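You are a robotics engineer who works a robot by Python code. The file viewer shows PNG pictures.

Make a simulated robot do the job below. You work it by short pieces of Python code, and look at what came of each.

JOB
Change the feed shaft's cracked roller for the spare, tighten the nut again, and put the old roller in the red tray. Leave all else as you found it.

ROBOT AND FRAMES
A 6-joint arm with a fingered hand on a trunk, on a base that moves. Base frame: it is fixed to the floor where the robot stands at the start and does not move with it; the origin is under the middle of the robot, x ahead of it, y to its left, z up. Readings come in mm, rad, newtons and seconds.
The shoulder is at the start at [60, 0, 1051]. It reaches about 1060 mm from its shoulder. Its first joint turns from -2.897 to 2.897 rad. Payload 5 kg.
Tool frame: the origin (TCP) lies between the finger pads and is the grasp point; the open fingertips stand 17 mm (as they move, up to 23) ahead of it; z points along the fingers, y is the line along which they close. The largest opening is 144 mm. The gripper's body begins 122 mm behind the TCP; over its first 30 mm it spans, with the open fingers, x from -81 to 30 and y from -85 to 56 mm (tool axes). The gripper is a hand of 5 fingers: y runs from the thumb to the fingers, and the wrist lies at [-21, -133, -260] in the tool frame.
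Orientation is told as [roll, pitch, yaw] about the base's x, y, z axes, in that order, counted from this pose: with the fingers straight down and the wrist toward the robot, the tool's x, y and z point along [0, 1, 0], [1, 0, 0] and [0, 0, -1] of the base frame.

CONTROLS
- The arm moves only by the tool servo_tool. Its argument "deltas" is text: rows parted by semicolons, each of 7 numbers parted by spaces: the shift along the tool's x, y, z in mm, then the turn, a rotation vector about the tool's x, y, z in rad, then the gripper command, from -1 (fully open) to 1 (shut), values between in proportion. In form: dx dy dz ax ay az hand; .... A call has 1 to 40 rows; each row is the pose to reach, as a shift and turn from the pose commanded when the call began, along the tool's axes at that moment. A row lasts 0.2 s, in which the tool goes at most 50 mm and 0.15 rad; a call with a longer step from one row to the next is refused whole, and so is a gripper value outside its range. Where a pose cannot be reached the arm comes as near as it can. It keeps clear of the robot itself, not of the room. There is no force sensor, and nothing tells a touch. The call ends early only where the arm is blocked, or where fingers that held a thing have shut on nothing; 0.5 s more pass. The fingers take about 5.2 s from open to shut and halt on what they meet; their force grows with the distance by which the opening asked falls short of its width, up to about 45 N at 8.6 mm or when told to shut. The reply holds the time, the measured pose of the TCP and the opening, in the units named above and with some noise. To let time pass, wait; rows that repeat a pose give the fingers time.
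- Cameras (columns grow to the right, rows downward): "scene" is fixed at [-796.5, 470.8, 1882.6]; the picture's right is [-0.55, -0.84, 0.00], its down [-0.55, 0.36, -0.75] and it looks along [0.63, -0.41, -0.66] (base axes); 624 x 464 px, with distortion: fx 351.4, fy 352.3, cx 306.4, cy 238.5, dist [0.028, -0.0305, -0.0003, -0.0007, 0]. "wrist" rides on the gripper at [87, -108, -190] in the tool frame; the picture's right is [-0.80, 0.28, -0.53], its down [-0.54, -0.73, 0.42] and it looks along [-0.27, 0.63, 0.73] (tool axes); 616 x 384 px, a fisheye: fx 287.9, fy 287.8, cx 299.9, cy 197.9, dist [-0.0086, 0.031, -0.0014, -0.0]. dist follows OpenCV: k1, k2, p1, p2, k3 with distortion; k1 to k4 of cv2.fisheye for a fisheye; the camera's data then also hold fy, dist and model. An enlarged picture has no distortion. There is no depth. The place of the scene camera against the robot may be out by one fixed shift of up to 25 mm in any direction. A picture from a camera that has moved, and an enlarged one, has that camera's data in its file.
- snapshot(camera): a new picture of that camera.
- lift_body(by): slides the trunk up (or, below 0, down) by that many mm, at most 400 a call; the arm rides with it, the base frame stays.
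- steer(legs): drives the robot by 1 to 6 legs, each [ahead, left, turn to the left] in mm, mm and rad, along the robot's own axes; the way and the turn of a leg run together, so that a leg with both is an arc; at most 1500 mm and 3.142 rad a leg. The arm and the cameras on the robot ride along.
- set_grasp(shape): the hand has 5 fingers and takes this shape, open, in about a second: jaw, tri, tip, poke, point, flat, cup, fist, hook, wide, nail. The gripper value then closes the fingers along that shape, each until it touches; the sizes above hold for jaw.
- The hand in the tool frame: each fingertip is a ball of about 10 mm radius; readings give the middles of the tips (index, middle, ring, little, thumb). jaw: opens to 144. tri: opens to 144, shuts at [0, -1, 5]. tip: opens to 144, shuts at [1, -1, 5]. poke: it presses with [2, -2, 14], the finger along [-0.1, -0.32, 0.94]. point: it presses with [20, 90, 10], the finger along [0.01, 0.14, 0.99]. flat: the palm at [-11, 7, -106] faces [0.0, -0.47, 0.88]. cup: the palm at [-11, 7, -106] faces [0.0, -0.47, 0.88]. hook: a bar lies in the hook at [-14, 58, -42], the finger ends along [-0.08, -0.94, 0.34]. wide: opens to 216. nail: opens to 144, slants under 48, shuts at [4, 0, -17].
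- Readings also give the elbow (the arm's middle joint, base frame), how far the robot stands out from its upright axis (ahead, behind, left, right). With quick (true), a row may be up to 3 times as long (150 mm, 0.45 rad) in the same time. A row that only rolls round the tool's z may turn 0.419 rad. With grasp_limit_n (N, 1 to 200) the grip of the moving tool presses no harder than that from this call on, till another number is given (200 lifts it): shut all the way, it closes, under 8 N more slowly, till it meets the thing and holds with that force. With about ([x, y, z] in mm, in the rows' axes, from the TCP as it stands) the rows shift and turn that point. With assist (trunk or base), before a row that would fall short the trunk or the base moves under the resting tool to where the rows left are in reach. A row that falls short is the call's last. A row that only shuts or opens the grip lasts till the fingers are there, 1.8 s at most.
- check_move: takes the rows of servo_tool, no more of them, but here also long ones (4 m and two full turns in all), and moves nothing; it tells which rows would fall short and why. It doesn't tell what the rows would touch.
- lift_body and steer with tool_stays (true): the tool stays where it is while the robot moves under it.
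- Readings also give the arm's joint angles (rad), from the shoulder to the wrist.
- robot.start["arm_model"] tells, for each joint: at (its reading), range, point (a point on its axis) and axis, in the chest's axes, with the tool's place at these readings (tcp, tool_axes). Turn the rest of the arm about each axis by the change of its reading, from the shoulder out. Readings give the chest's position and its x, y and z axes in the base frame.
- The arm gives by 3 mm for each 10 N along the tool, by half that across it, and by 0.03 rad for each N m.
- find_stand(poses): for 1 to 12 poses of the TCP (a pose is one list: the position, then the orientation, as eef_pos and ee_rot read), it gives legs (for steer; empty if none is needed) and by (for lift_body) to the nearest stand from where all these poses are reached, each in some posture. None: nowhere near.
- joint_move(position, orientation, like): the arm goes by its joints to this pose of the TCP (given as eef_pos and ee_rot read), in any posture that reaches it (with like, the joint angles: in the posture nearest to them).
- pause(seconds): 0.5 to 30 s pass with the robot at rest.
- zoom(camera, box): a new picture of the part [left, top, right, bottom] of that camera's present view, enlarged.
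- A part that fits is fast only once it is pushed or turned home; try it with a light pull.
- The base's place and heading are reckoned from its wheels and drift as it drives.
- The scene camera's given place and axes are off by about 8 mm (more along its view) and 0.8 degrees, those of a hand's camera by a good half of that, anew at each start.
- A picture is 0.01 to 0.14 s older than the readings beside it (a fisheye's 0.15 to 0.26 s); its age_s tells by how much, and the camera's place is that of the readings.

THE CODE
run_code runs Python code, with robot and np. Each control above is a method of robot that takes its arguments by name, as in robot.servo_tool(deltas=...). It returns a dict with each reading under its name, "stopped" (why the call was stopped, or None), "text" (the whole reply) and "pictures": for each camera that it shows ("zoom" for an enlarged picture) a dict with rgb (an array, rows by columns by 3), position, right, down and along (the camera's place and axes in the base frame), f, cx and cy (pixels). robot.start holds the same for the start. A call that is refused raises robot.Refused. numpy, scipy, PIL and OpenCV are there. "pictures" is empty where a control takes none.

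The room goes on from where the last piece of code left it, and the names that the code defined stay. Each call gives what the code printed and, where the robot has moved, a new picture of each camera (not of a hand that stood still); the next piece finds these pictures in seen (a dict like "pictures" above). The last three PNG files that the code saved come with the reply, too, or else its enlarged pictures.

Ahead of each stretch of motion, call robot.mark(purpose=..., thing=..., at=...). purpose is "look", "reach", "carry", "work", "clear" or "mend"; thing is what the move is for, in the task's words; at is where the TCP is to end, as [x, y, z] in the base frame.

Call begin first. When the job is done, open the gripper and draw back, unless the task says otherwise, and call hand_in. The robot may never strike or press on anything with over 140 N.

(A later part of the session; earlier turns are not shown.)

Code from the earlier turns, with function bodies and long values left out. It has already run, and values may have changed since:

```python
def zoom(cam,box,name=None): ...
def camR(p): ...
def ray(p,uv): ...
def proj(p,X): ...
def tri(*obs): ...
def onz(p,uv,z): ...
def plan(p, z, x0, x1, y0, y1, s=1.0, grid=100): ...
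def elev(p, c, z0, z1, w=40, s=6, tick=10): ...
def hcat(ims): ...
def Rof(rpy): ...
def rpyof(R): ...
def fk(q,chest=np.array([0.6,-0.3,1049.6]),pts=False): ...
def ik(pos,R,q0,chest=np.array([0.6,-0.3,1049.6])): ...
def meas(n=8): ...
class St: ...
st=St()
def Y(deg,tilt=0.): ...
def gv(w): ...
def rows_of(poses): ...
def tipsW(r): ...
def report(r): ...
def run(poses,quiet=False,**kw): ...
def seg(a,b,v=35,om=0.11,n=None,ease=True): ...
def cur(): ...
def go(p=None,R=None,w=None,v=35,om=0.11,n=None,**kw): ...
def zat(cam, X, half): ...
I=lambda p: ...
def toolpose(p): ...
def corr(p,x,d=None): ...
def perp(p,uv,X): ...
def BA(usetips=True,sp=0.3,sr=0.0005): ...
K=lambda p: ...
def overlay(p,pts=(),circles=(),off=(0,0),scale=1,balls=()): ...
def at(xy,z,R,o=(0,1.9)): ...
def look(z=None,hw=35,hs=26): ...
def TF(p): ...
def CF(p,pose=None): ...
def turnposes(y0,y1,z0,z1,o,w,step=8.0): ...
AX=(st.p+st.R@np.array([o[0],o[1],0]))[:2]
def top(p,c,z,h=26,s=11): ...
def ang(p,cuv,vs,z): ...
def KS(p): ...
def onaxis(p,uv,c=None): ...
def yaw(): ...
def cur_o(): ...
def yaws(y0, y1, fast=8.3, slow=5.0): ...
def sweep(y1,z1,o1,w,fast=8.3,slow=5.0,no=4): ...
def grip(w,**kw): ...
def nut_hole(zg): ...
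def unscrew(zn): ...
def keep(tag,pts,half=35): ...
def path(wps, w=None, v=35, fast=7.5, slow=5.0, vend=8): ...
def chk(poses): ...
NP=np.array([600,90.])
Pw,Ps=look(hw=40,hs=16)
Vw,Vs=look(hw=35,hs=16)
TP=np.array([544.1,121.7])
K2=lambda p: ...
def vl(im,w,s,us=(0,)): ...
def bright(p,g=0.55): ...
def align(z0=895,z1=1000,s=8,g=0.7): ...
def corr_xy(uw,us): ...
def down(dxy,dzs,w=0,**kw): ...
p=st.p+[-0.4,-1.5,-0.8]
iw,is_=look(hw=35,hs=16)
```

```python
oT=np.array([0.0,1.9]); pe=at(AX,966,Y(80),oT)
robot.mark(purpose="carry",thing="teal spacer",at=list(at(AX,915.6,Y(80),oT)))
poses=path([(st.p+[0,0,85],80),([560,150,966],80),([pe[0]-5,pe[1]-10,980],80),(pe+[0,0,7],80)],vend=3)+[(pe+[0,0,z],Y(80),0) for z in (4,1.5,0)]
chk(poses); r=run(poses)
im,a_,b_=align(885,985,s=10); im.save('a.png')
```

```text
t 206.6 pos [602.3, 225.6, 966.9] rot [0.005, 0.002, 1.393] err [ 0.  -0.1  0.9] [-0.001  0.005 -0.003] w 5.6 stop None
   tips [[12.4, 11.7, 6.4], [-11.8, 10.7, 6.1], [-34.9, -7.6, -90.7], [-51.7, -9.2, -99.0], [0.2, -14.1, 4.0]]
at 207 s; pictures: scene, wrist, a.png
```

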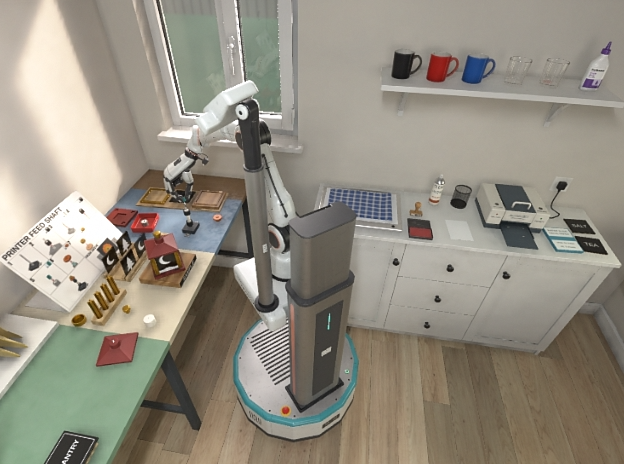

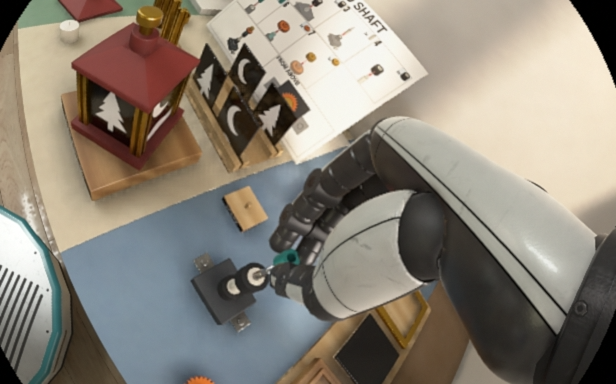

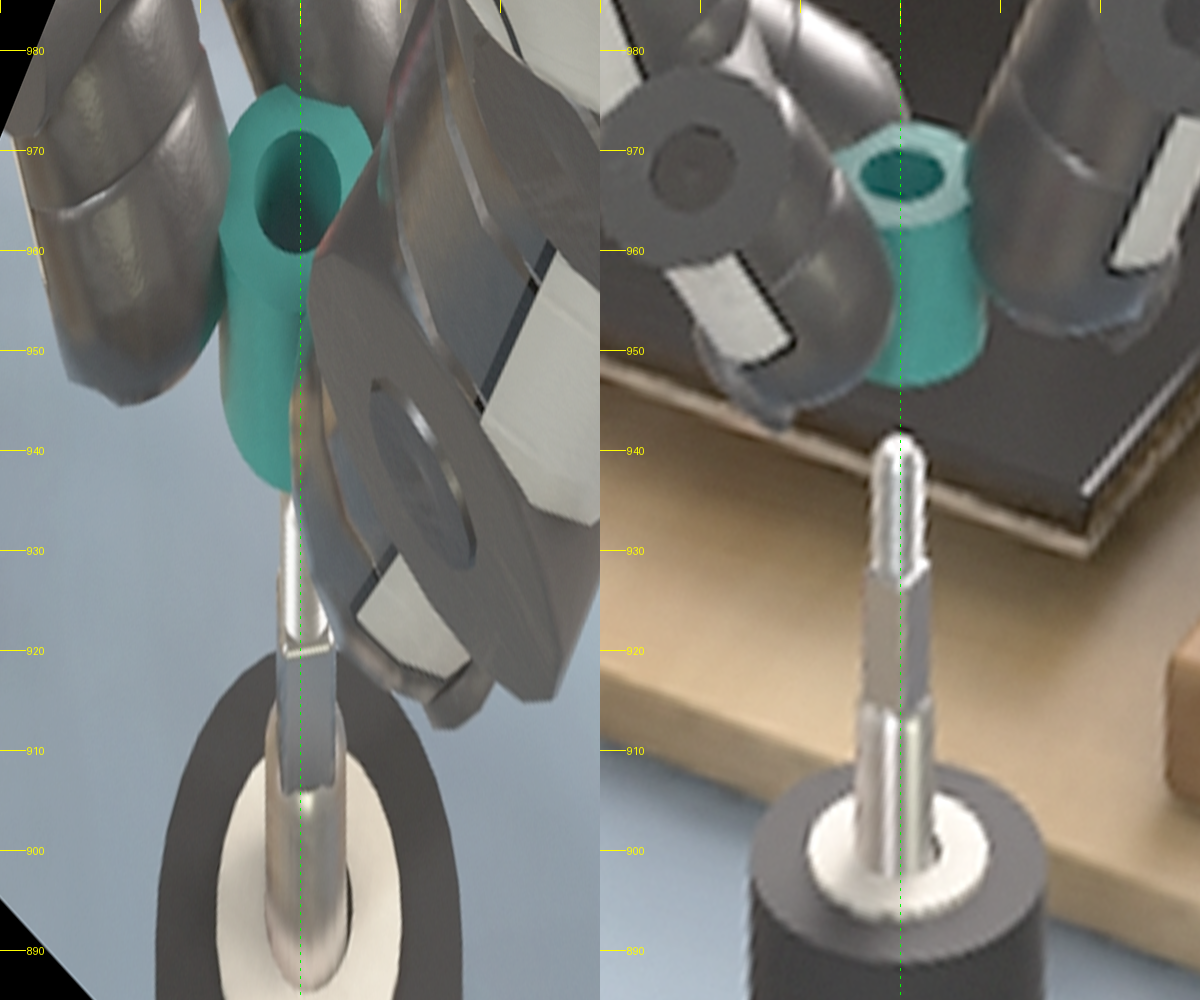

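```python
r=down([0.4,0.0],[2,5,9,13,16,18.5,20.5])
im,a_,b_=align(875,965,s=10); im.save('a.png')
top(CF(a_),AX,945.5,h=14,s=20).save('b.png')
```

```text
t 208.3 pos [602.0, 225.0, 946.2] rot [0.006, 0.002, 1.393] err [-0.7 -0.7  0.7] [-0.001  0.006 -0.003] w 5.6 stop None
   tips [[12.4, 11.7, 6.4], [-11.8, 10.7, 6.1], [-34.9, -7.6, -90.7], [-51.7, -9.2, -99.0], [0.2, -14.1, 4.0]]
at 208 s; pictures: scene, wrist, a.png, b.png
```

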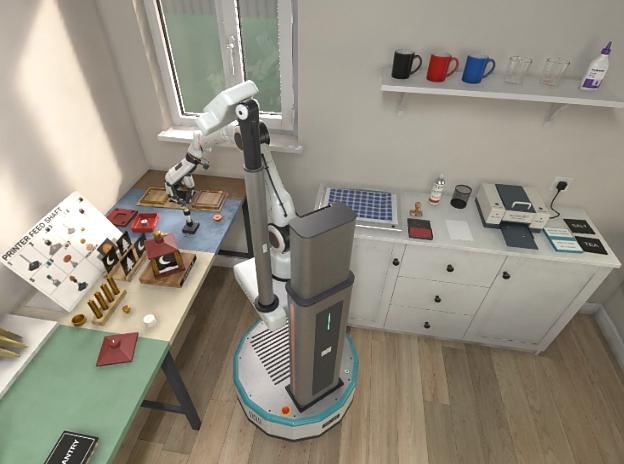

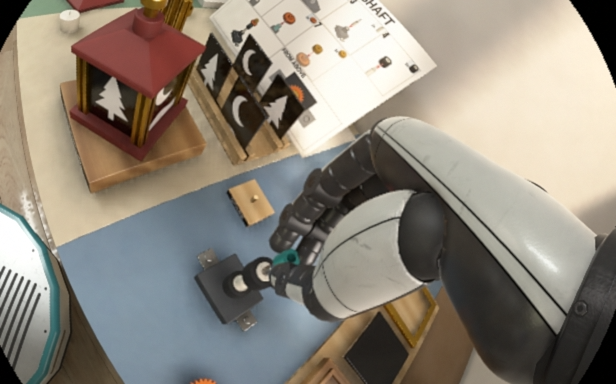

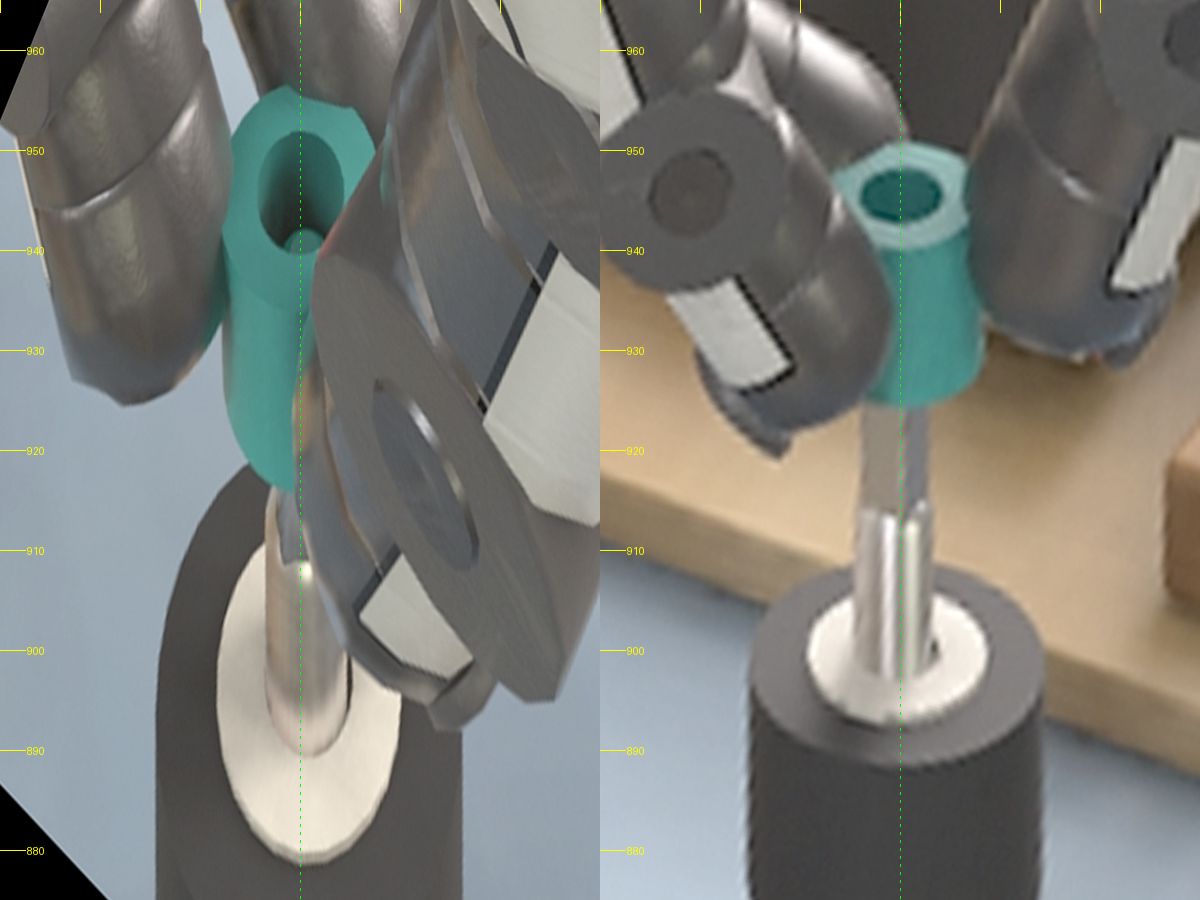

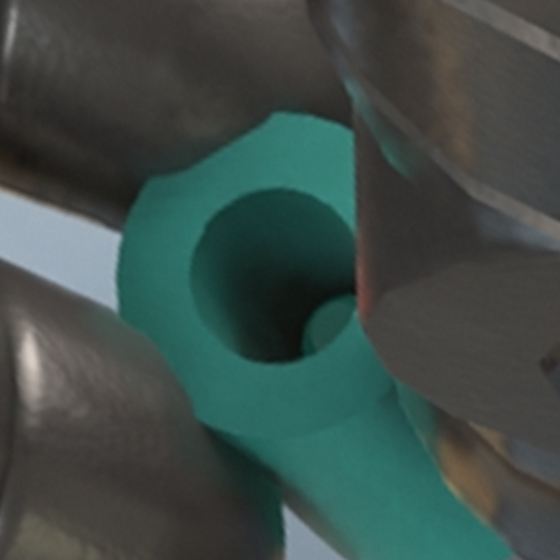

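```python
r=down([0.4,0.35],[1,2.5,4.5,7,10,12.5,14.5,16.5,18.5,20])
im,a_,b_=align(875,955,s=10); im.save('a.png')
```

```text
t 210.6 pos [602.6, 226.5, 926.8] rot [0.005, 0.002, 1.393] err [-0.5  0.5  1.3] [-0.001  0.005 -0.003] w 3.8 stop None
   tips [[12.4, 11.7, 6.4], [-11.8, 10.7, 6.1], [-34.9, -7.6, -90.7], [-51.7, -9.2, -99.0], [0.5, -15.7, 5.1]]
at 211 s; pictures: scene, wrist, a.png
```

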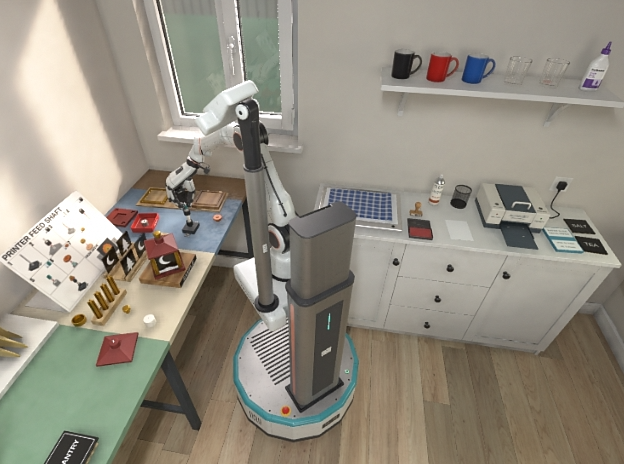

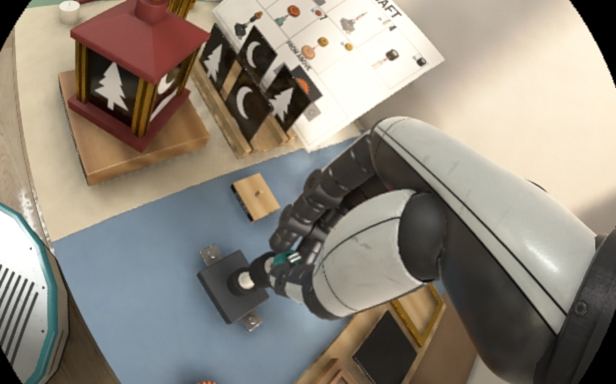

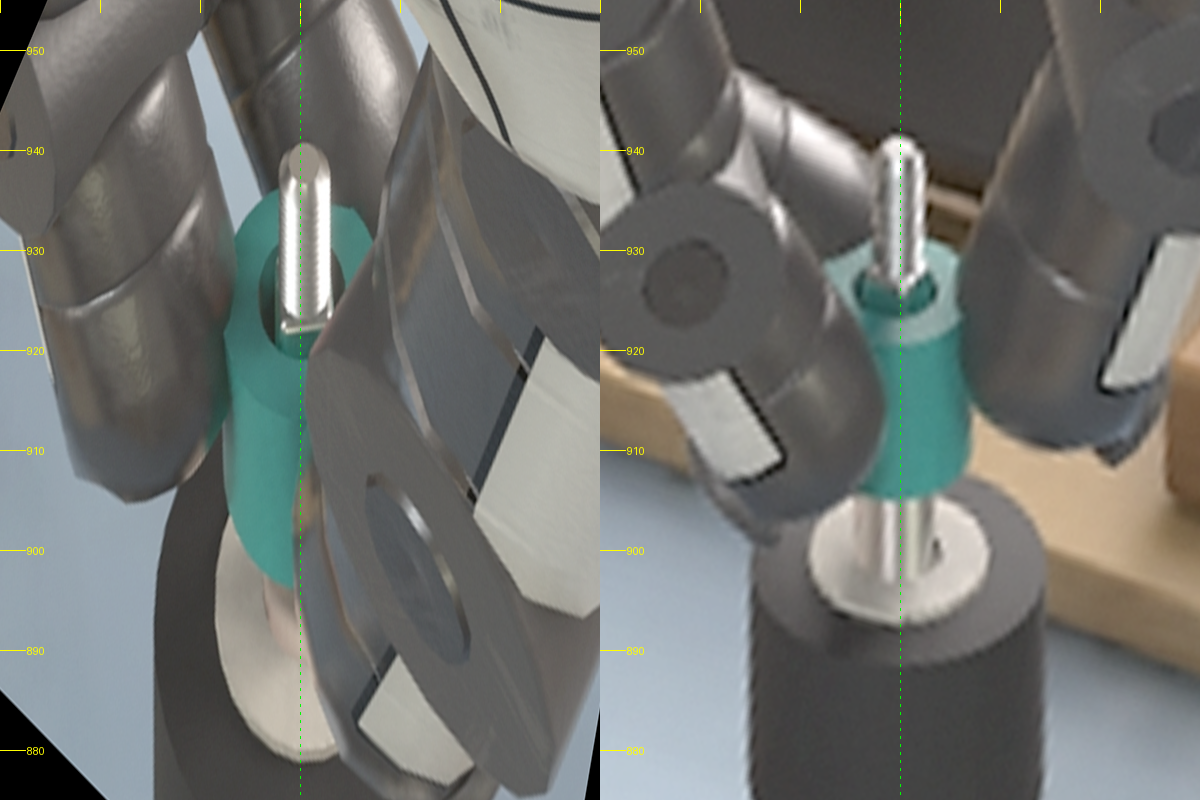

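```python
r=down([-0.2,-0.3],[3,6,8.5,10])
robot.mark(purpose="clear",thing="teal spacer",at=list(st.p+[0,0,55]))
r=grip(24)
jw,js=look(hw=35,hs=16)
hcat([vl(elev(KS(Vs),AX,885,945,w=25,s=9),25,9),vl(elev(KS(js),AX,885,945,w=25,s=9),25,9)]).save('b.png')
GP=NP+[2.8,1.15]; oG=np.array([-1.5,0.0]); pg=at(GP,802.8,Y(80),oG)+[-0.7,-0.3,0]
robot.mark(purpose="reach",thing="gear",at=list(pg))
poses=path([([st.p[0],st.p[1],955],80),([st.p[0],st.p[1]-12,972],80),([601,130,962],80),([pg[0],pg[1],885],80),(pg+[0,0,7],80)],w=56,vend=3)+[(pg+[0,0,z],Y(80),56) for z in (4,1.5,0)]
chk(poses); r=run(poses)
kw,ks=look(hw=40,hs=16)
hcat([top(CF(kw),NP,808.6),elev(KS(ks),NP,770,830,w=40,s=9)]).save('a.png'); print((st.p+st.R@[-1.5,0,0])[:2]-NP)
```

```text
t 211.7 pos [603.7, 226.1, 917.2] rot [0.005, 0.002, 1.393] err [0.8 0.4 1.7] [-0.001  0.005 -0.003] w 3.8 stop None
   tips [[12.4, 11.7, 6.4], [-11.8, 10.7, 6.1], [-34.9, -7.6, -90.7], [-51.7, -9.2, -99.0], [0.5, -15.7, 5.1]]
t 213.4 pos [603.8, 226.1, 917.2] rot [0.005, 0.002, 1.393] err [0.9 0.4 1.7] [-0.001  0.005 -0.003] w 22.0 stop None
   tips [[13.1, 21.8, 6.1], [-12.0, 22.5, 5.6], [-35.1, -10.2, -80.2], [-51.0, -12.2, -88.8], [-0.1, -23.7, 5.3]]
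cam-pose minus cmd [0.05 0.04 0.9 ] [-2.4  3.9 -3.4]
t 217.0 pos [600.7, 90.9, 803.6] rot [0.006, 0.002, 1.393] err [ 0.1 -0.2  0.8] [-0.001  0.006 -0.003] w 54.9 stop None
   tips [[12.3, 37.6, 5.7], [-11.9, 37.8, 5.6], [-35.1, -10.6, -79.0], [-50.1, -11.5, -88.1], [-0.1, -39.8, 3.9]]
cam-pose minus cmd [-0.26 -0.9   0.71] [-1.   7.1 -4. ]
[2.1  0.85]
at 217 s; pictures: scene, wrist, b.png, a.png
```

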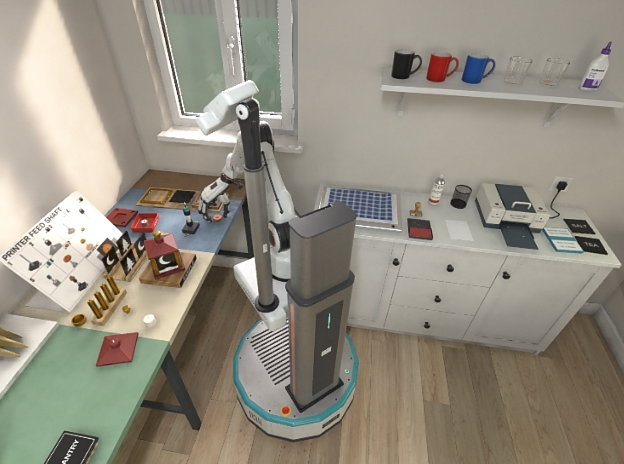

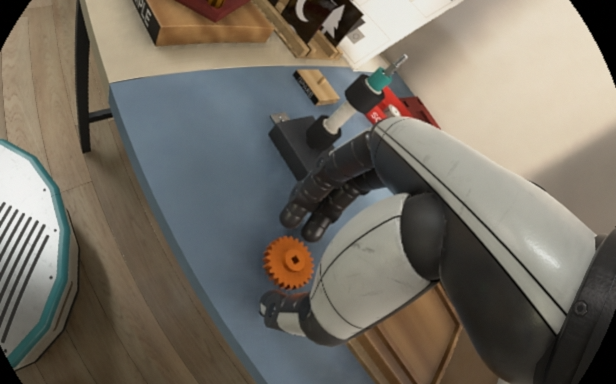

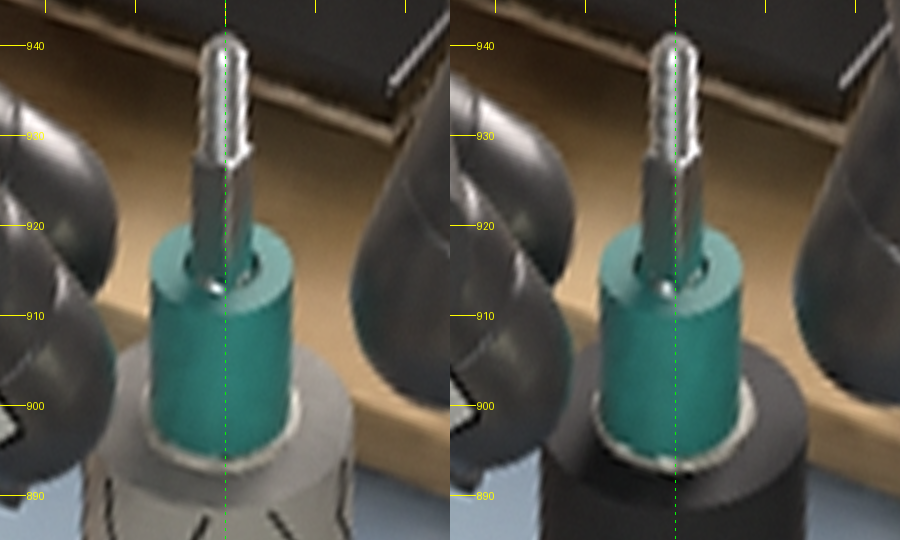

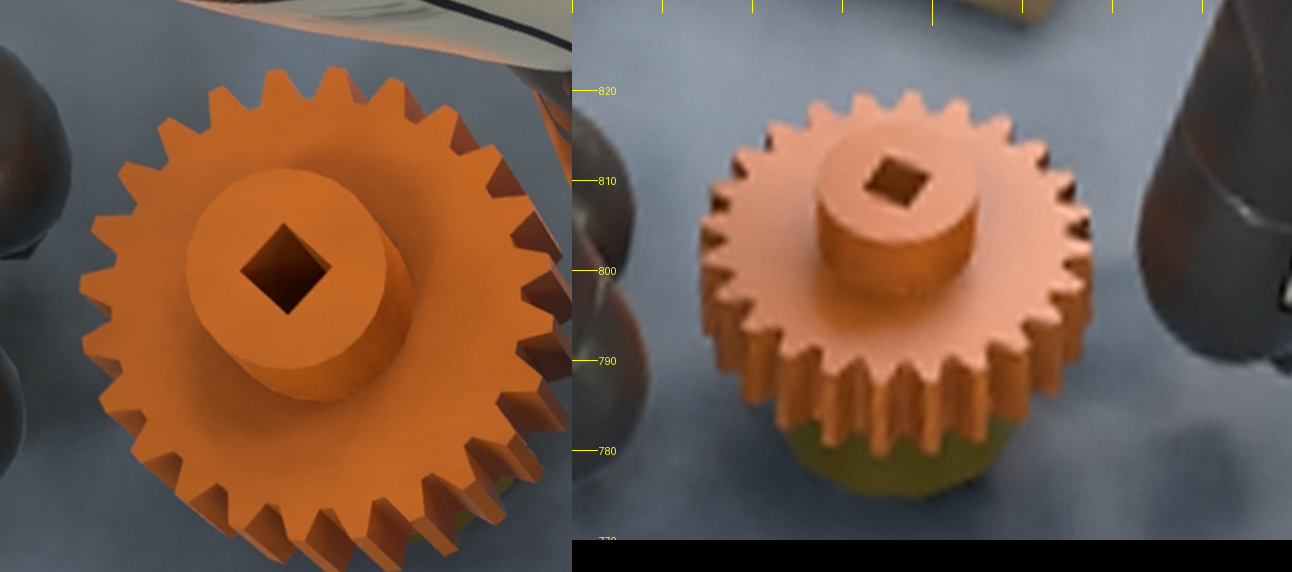

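```python
r=grip(0,grasp_limit_n=7)
lw,ls=look(hw=40,hs=16)
hcat([top(CF(lw),NP,807.8),elev(KS(ls),NP,770,830,w=40,s=9)]).save('a.png')
```

```text
t 218.7 pos [600.7, 90.8, 803.9] rot [0.005, 0.0, 1.393] err [ 0.1 -0.3  1.1] [ 0.001  0.005 -0.003] w 37.2 stop None
   tips [[13.2, 27.3, 5.1], [-12.8, 26.6, 5.4], [-35.0, -10.4, -85.8], [-51.3, -10.3, -94.8], [0.6, -31.6, 4.4]]
cam-pose minus cmd [-0.27 -0.99  1.02] [-0.8  6.2 -4.2]
at 219 s; pictures: scene, wrist, a.png
```

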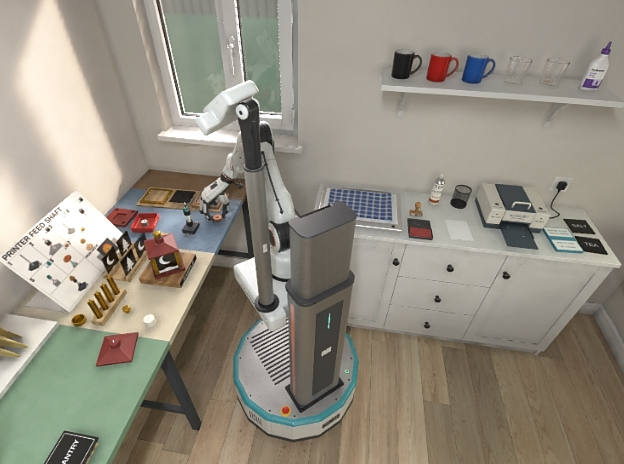

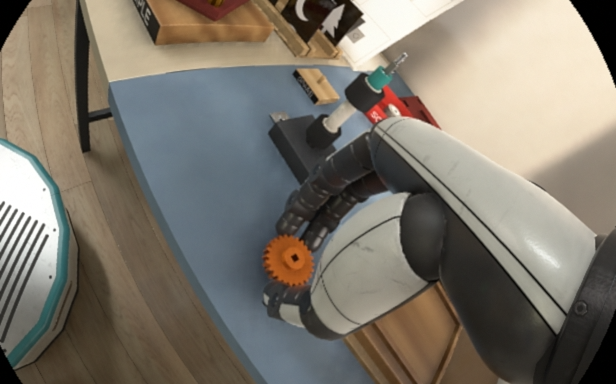

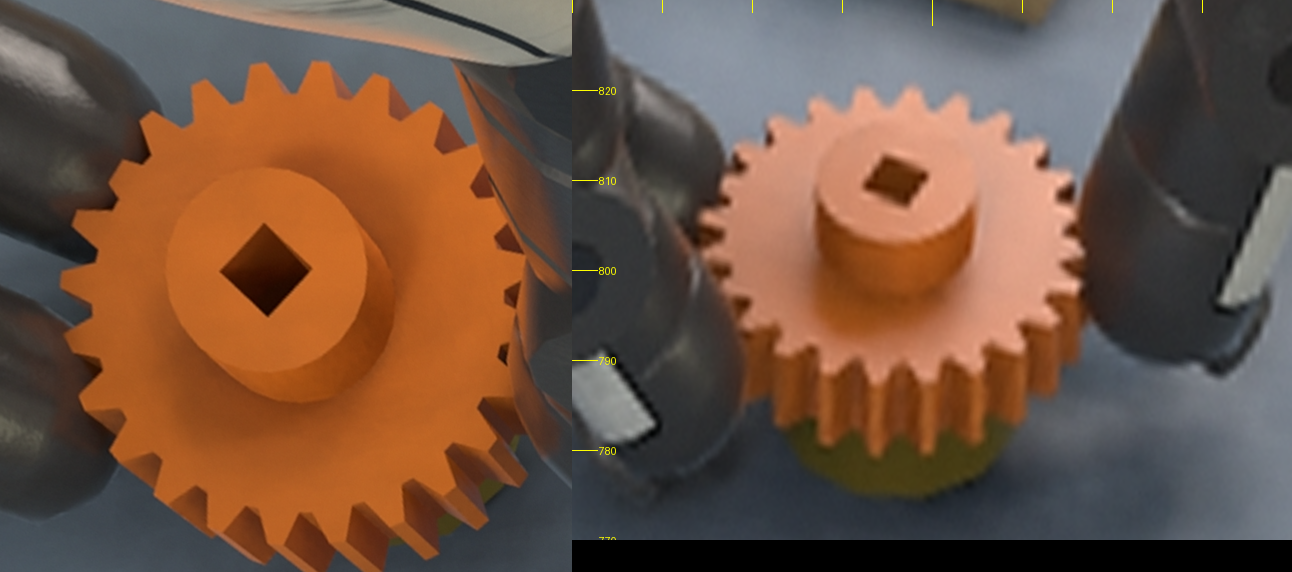

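```python
oG=np.array([-0.75,0.9]); pe=at(AX,953,Y(81),oG)
robot.mark(purpose="carry",thing="gear",at=list(at(AX,924.5,Y(81),oG)))
poses=path([(st.p+[0,0,85],80),([601,130,960],80.5),([pe[0],pe[1]-12,973],81),(pe+[0,0,10],81)],vend=3)+[(pe+[0,0,z],Y(81),0) for z in (7,4,1.5,0)]
chk(poses); r=run(poses)
im,a_,b_=align(860,980,s=9); im.save('a.png')
mw,ms=look(hw=40,hs=16); top(CF(mw),AX,958).save('b.png')
```

```text
t 222.2 pos [601.5, 227.2, 953.7] rot [0.005, 0.002, 1.41] err [-0.2  0.4  0.7] [-0.001  0.005 -0.004] w 37.7 stop None
   tips [[13.2, 27.3, 5.1], [-12.8, 26.6, 5.4], [-36.6, -6.2, -93.0], [-52.2, -5.9, -100.1], [1.7, -31.6, 3.5]]
cam-pose minus cmd [-0.47  1.62  0.72] [-0.1  4.9 -3.7]
at 222 s; pictures: scene, wrist, a.png, b.png
```

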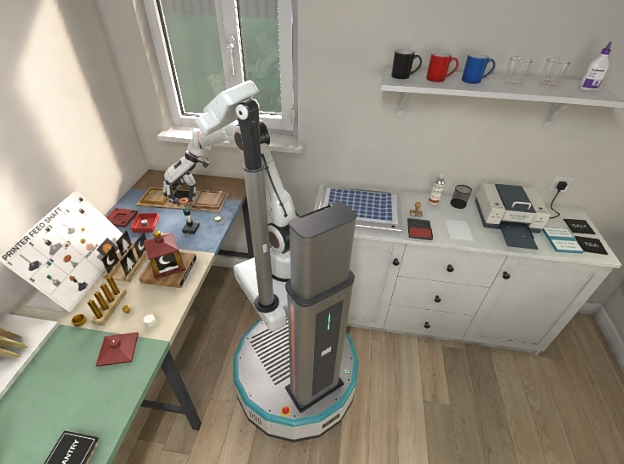

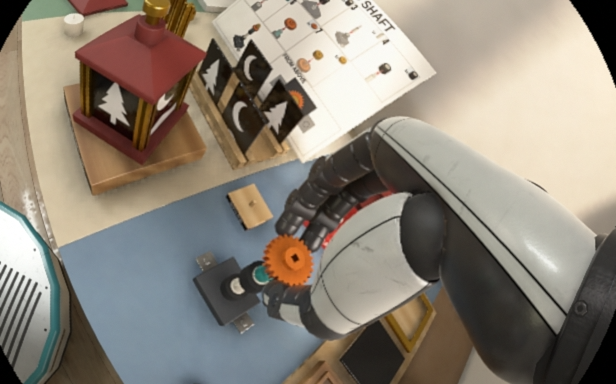

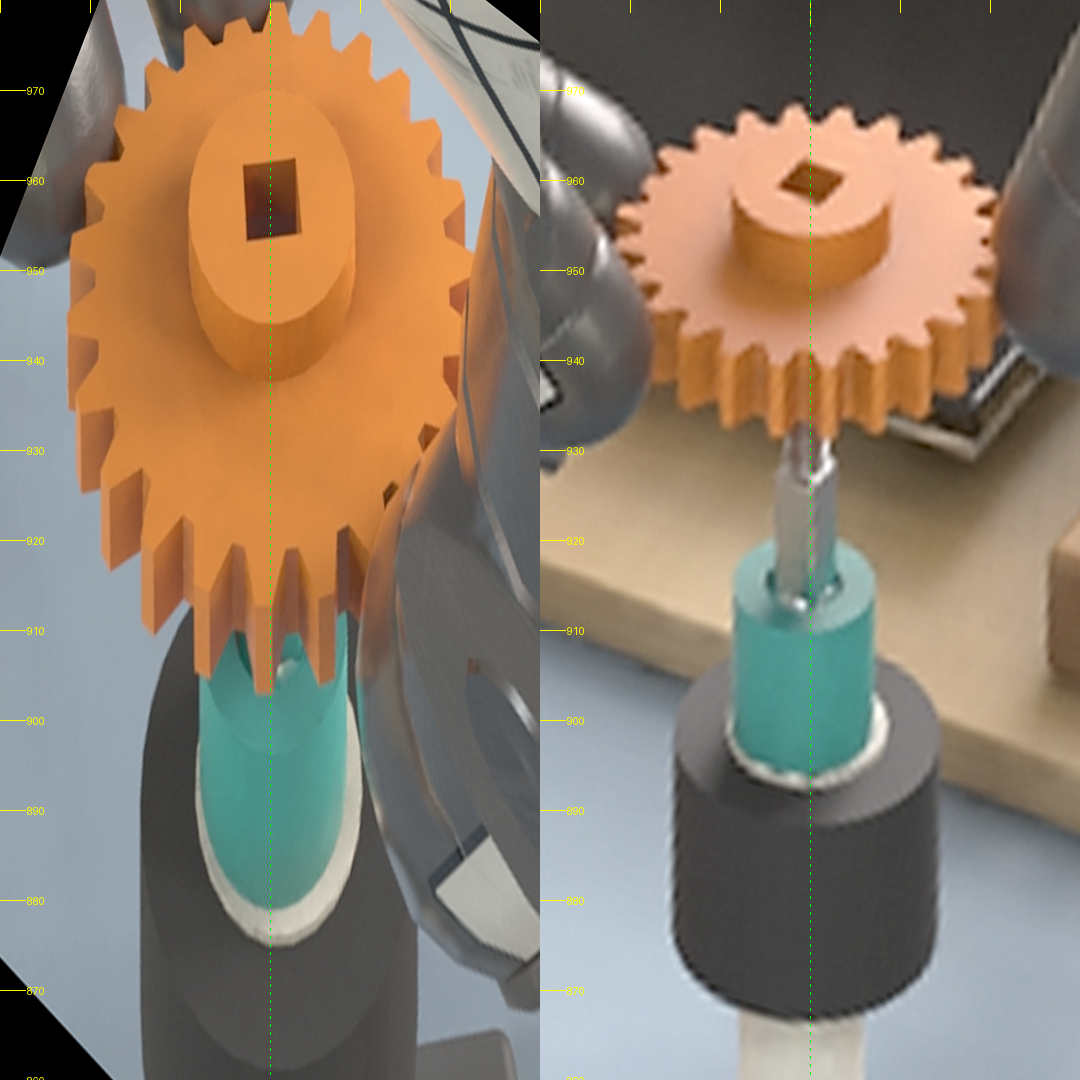

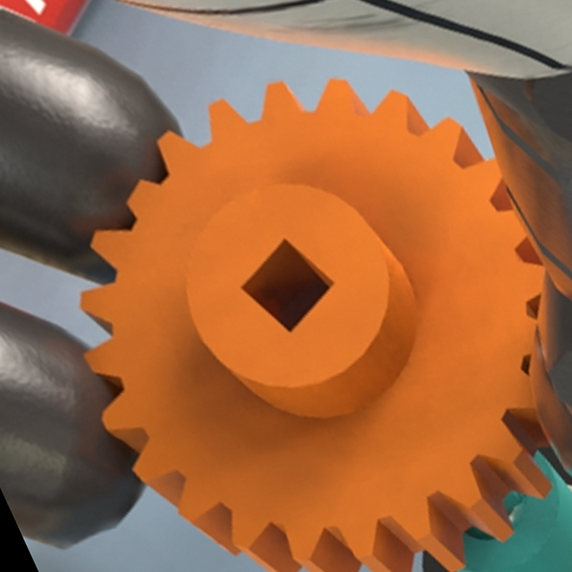

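```python
r=down([0.4,-0.1],[1.5,3,4.5,6,7.5,9.5,11.5,13])
im,a_,b_=align(860,970,s=9); im.save('a.png')
top(CF(a_),AX,946.3,h=14,s=20).save('b.png')
```

```text
t 224.3 pos [602.9, 227.0, 942.0] rot [0.005, 0.002, 1.41] err [0.8 0.3 2. ] [-0.001  0.005 -0.004] w 37.5 stop None
   tips [[13.2, 27.3, 5.1], [-12.8, 26.6, 5.4], [-36.6, -6.2, -93.0], [-52.2, -5.9, -100.1], [1.7, -31.6, 3.5]]
at 224 s; pictures: scene, wrist, a.png, b.png
```

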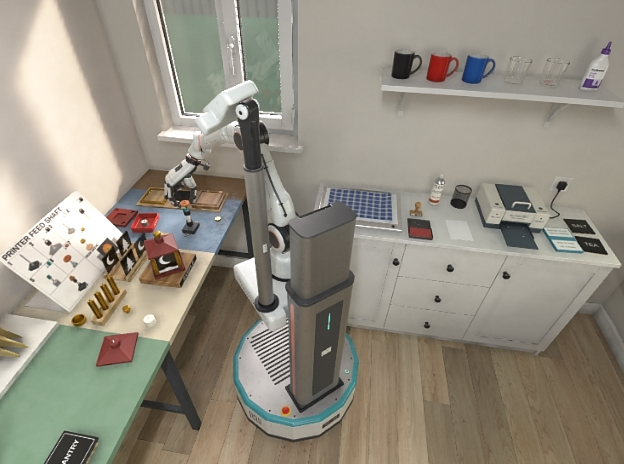

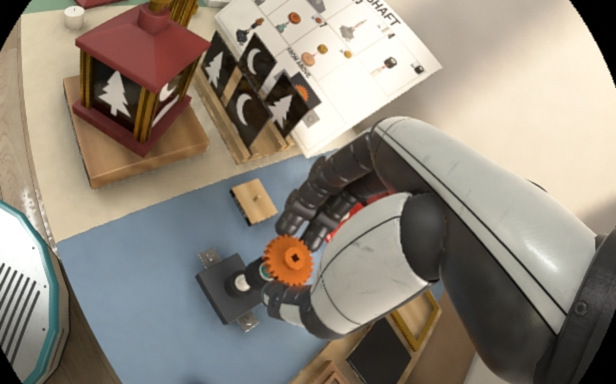

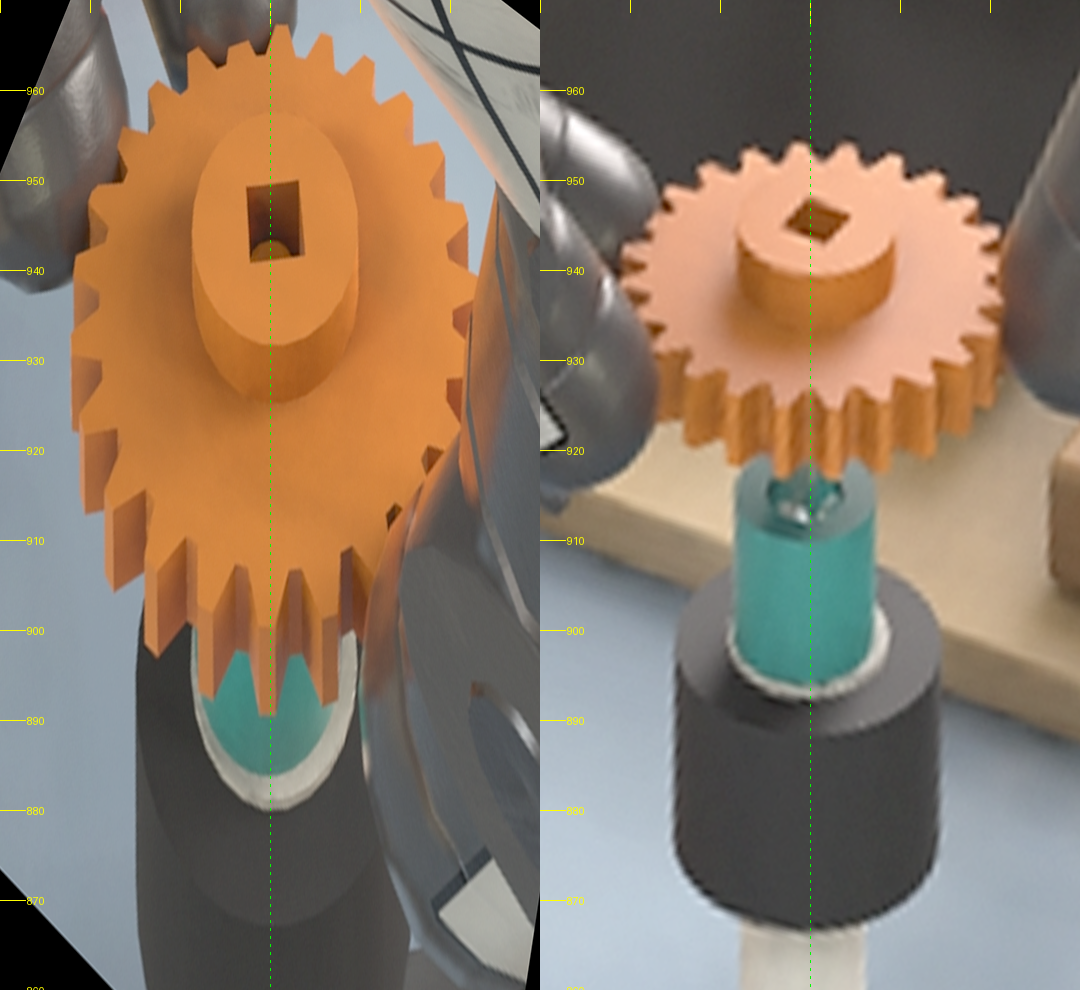

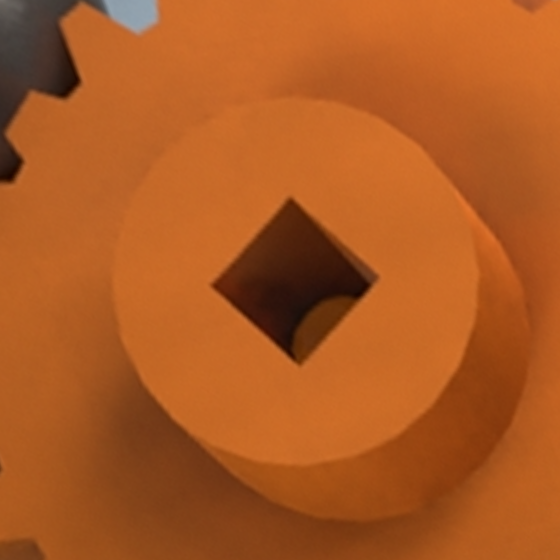

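```python
r=down([0.0,0.55],[0.5,1.2,2,2.8,3.6,4.5,5.5,6.5])
im,a_,b_=align(880,960,s=9); im.save('a.png')
top(CF(a_),AX,939.5,h=14,s=20).save('b.png')
```

```text
t 226.1 pos [602.8, 228.3, 934.1] rot [0.003, 0.002, 1.41] err [0.7 1.1 0.6] [-0.001  0.003 -0.004] w 37.6 stop None
   tips [[13.2, 27.3, 5.1], [-12.8, 26.6, 5.4], [-36.6, -6.2, -93.0], [-52.2, -5.9, -100.1], [-0.3, -31.2, 4.6]]
at 226 s; pictures: scene, wrist, a.png, b.png
```

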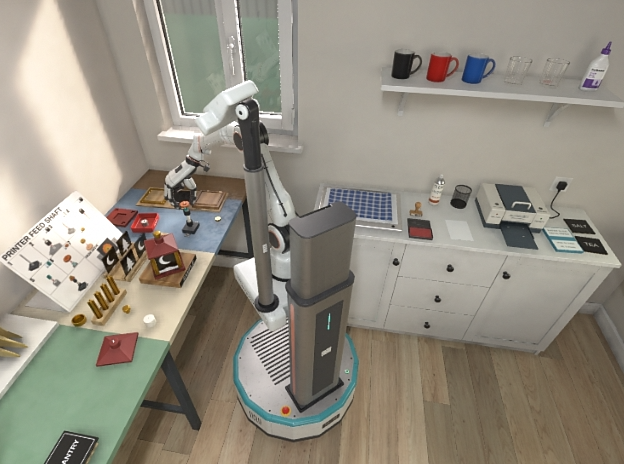

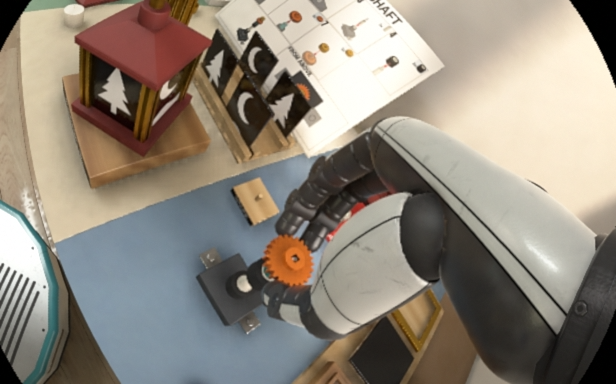

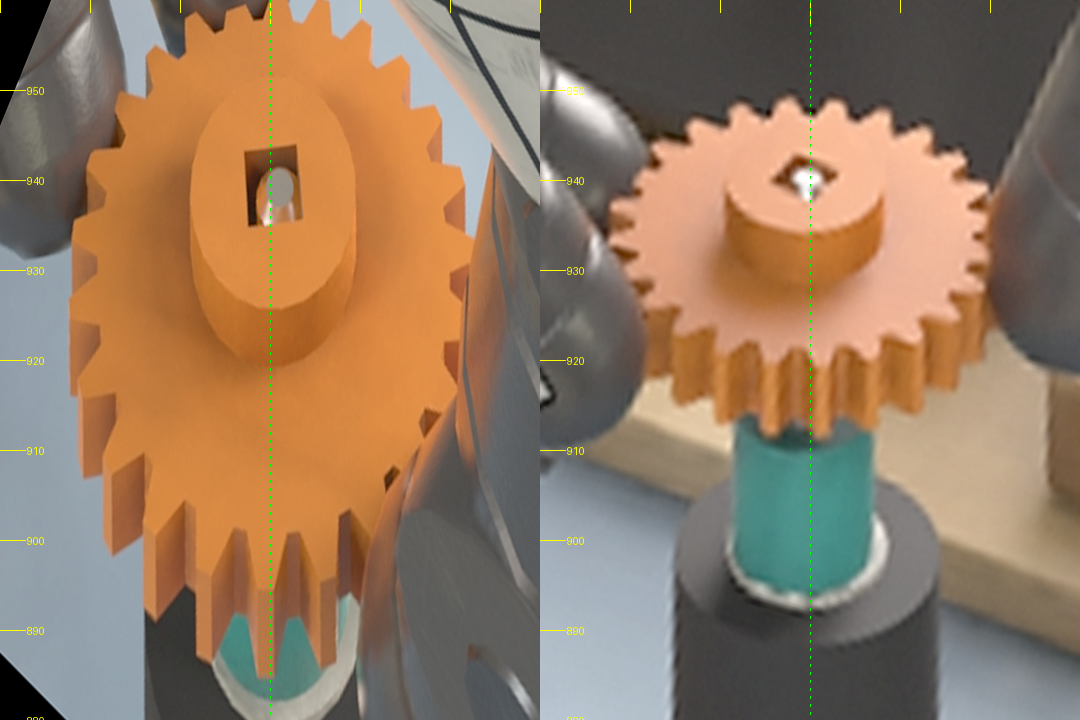

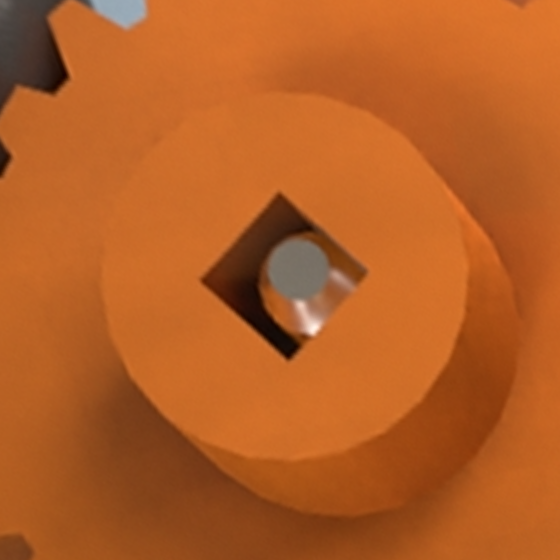

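```python
r=down([0.15,-0.3],[1.5,3,4.5,6,7.5,9,10.2])
im,a_,b_=align(880,960,s=9); im.save('a.png')
```

```text
t 227.8 pos [603.4, 227.8, 923.5] rot [0.005, 0.002, 1.41] err [1.1 0.9 0.2] [-0.001  0.005 -0.004] w 38.8 stop None
   tips [[13.2, 27.3, 5.1], [-12.8, 26.6, 5.4], [-36.6, -6.2, -93.0], [-52.2, -5.9, -100.1], [0.4, -31.2, 3.8]]
at 228 s; pictures: scene, wrist, a.png
```

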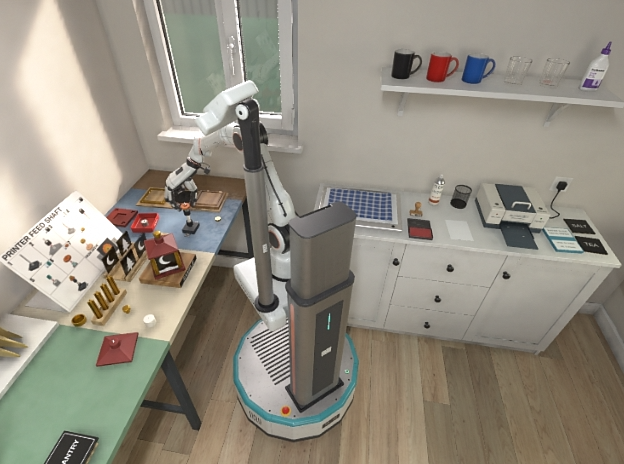

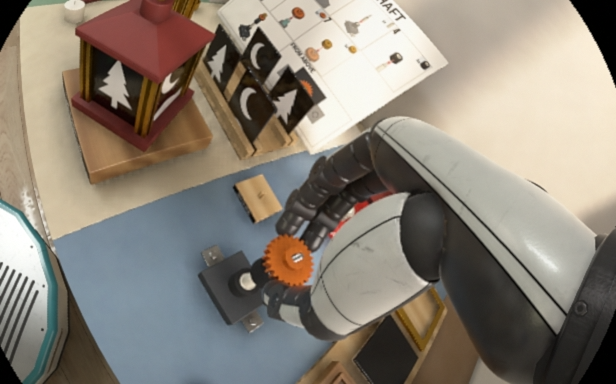

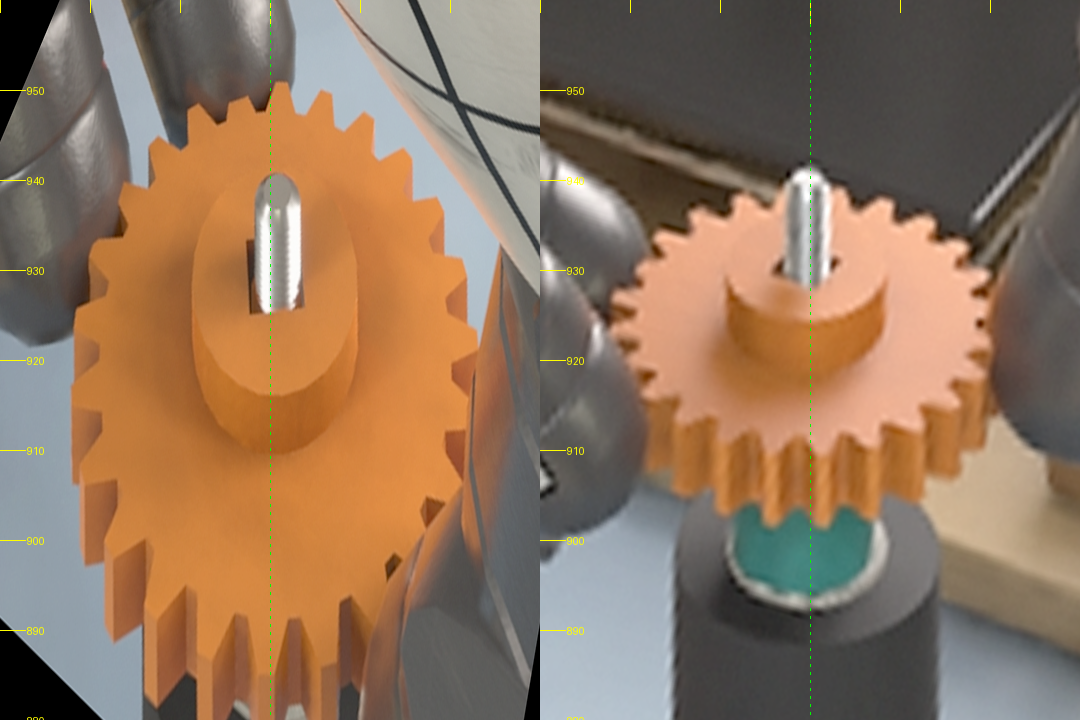

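```python
robot.mark(purpose="clear",thing="gear",at=list(st.p+[0,0,48]))
r=grip(54)
nw,ns=look(hw=40,hs=16)
hcat([vl(elev(KS(Ps),AX,890,950,w=27,s=9),27,9),vl(elev(KS(ns),AX,890,950,w=27,s=9),27,9)]).save('b.png')
on=np.array([-1.3,1.3]); pg=at(NP,796.2,Y(80),on)+[-0.3,0.5,0]
robot.mark(purpose="reach",thing="nut",at=list(pg))
poses=path([([st.p[0],st.p[1],955],81),([st.p[0],st.p[1]-12,972],81),([601,130,962],80),([pg[0],pg[1],885],80),(pg+[0,0,7],80)],vend=3)+[(pg+[0,0,z],Y(80),36) for z in (4,1.5,0)]
poses=[(p,R,54 if p[1]>215 else 36) for p,R,w in poses]
chk(poses); r=run(poses)
ow,os_=look(hs=14)
hcat([top(CF(ow),NP,794.4),elev(KS(os_),NP,765,820,w=30,s=9)]).save('a.png'); print((st.p+st.R@[on[0],on[1],0])[:2]-NP)
```

```text
t 229.3 pos [603.2, 228.3, 923.4] rot [0.003, 0.002, 1.41] err [0.9 1.4 0.1] [-0.001  0.003 -0.004] w 54.9 stop None
   tips [[13.4, 37.5, 6.3], [-13.3, 36.6, 5.4], [-35.2, -11.4, -81.1], [-51.4, -11.1, -90.5], [-0.2, -37.9, 4.0]]
cam-pose minus cmd [0.14 1.27 0.31] [-0.6  4.5 -4.6]
t 233.4 pos [598.4, 90.2, 795.9] rot [0.001, 0.0, 1.402] err [ 0.2  0.8 -0.3] [0.    0.001 0.006] w 33.6 stop None
   tips [[11.2, 27.9, 6.1], [-13.1, 28.9, 5.8], [-34.9, -10.4, -77.7], [-52.3, -11.6, -87.4], [0.3, -28.9, 4.7]]
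cam-pose minus cmd [-0.88 -0.03  0.47] [-1.7  3.   5.1]
[-0.3  0.5]
at 233 s; pictures: scene, wrist, b.png, a.png
```

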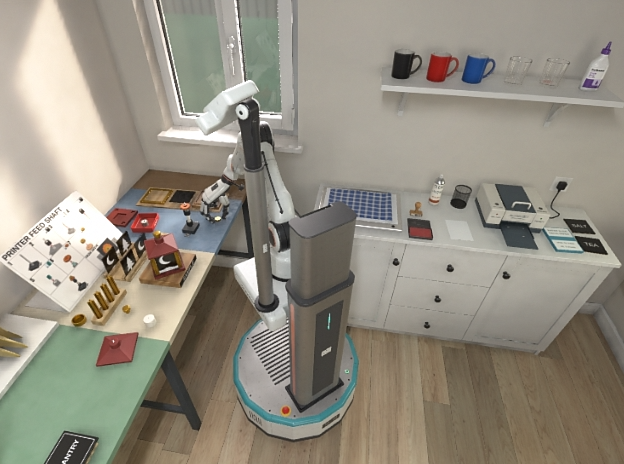

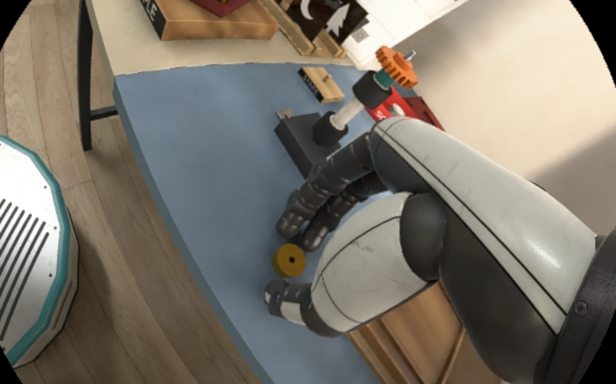

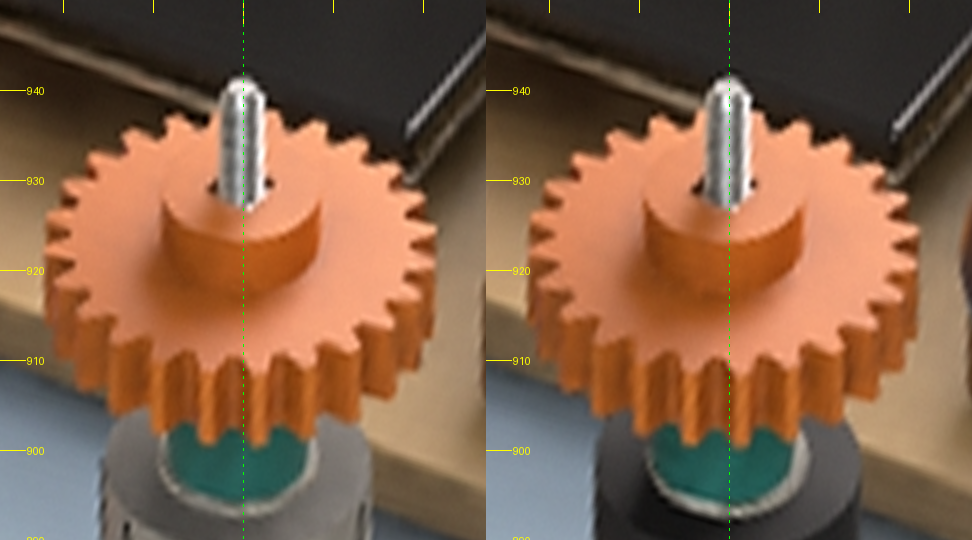

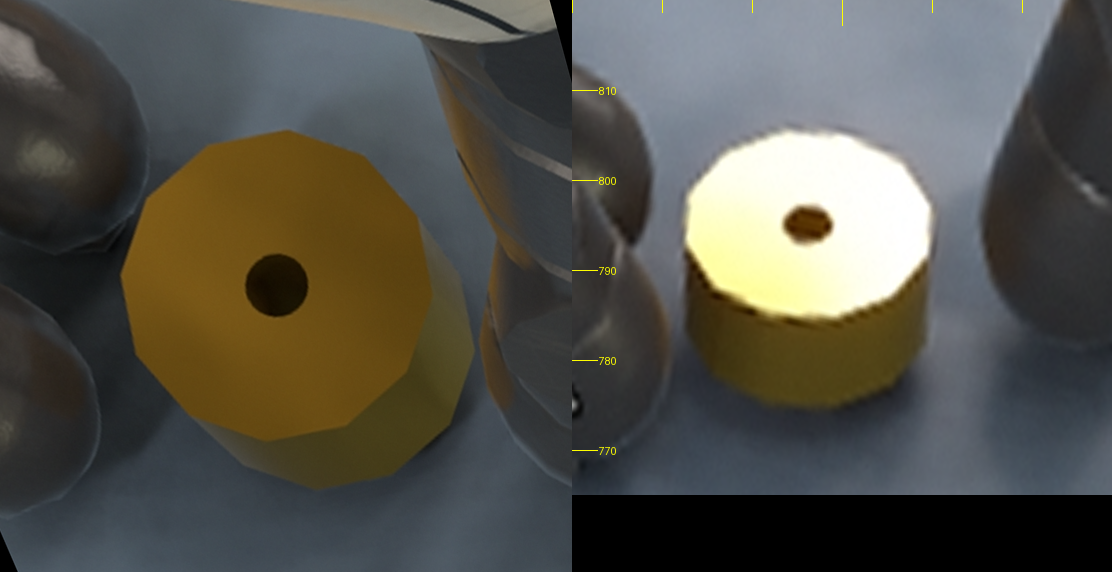

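```python
r=grip(0,grasp_limit_n=7.5)
pw,ps=look(hs=14)
hcat([top(CF(pw),NP,794.4),elev(KS(ps),NP,765,820,w=30,s=9)]).save('a.png')
```

```text
t 234.9 pos [598.6, 89.9, 795.5] rot [-0.001, 0.002, 1.402] err [ 0.4  0.5 -0.7] [-0.002 -0.001  0.006] w 18.6 stop None
   tips [[11.8, 17.8, 4.7], [-11.8, 19.8, 5.7], [-34.8, -9.8, -85.0], [-51.4, -9.7, -93.2], [0.5, -21.0, 4.6]]
cam-pose minus cmd [-0.68 -0.29  0.04] [-2.3  2.7  5.5]
at 235 s; pictures: scene, wrist, a.png
```

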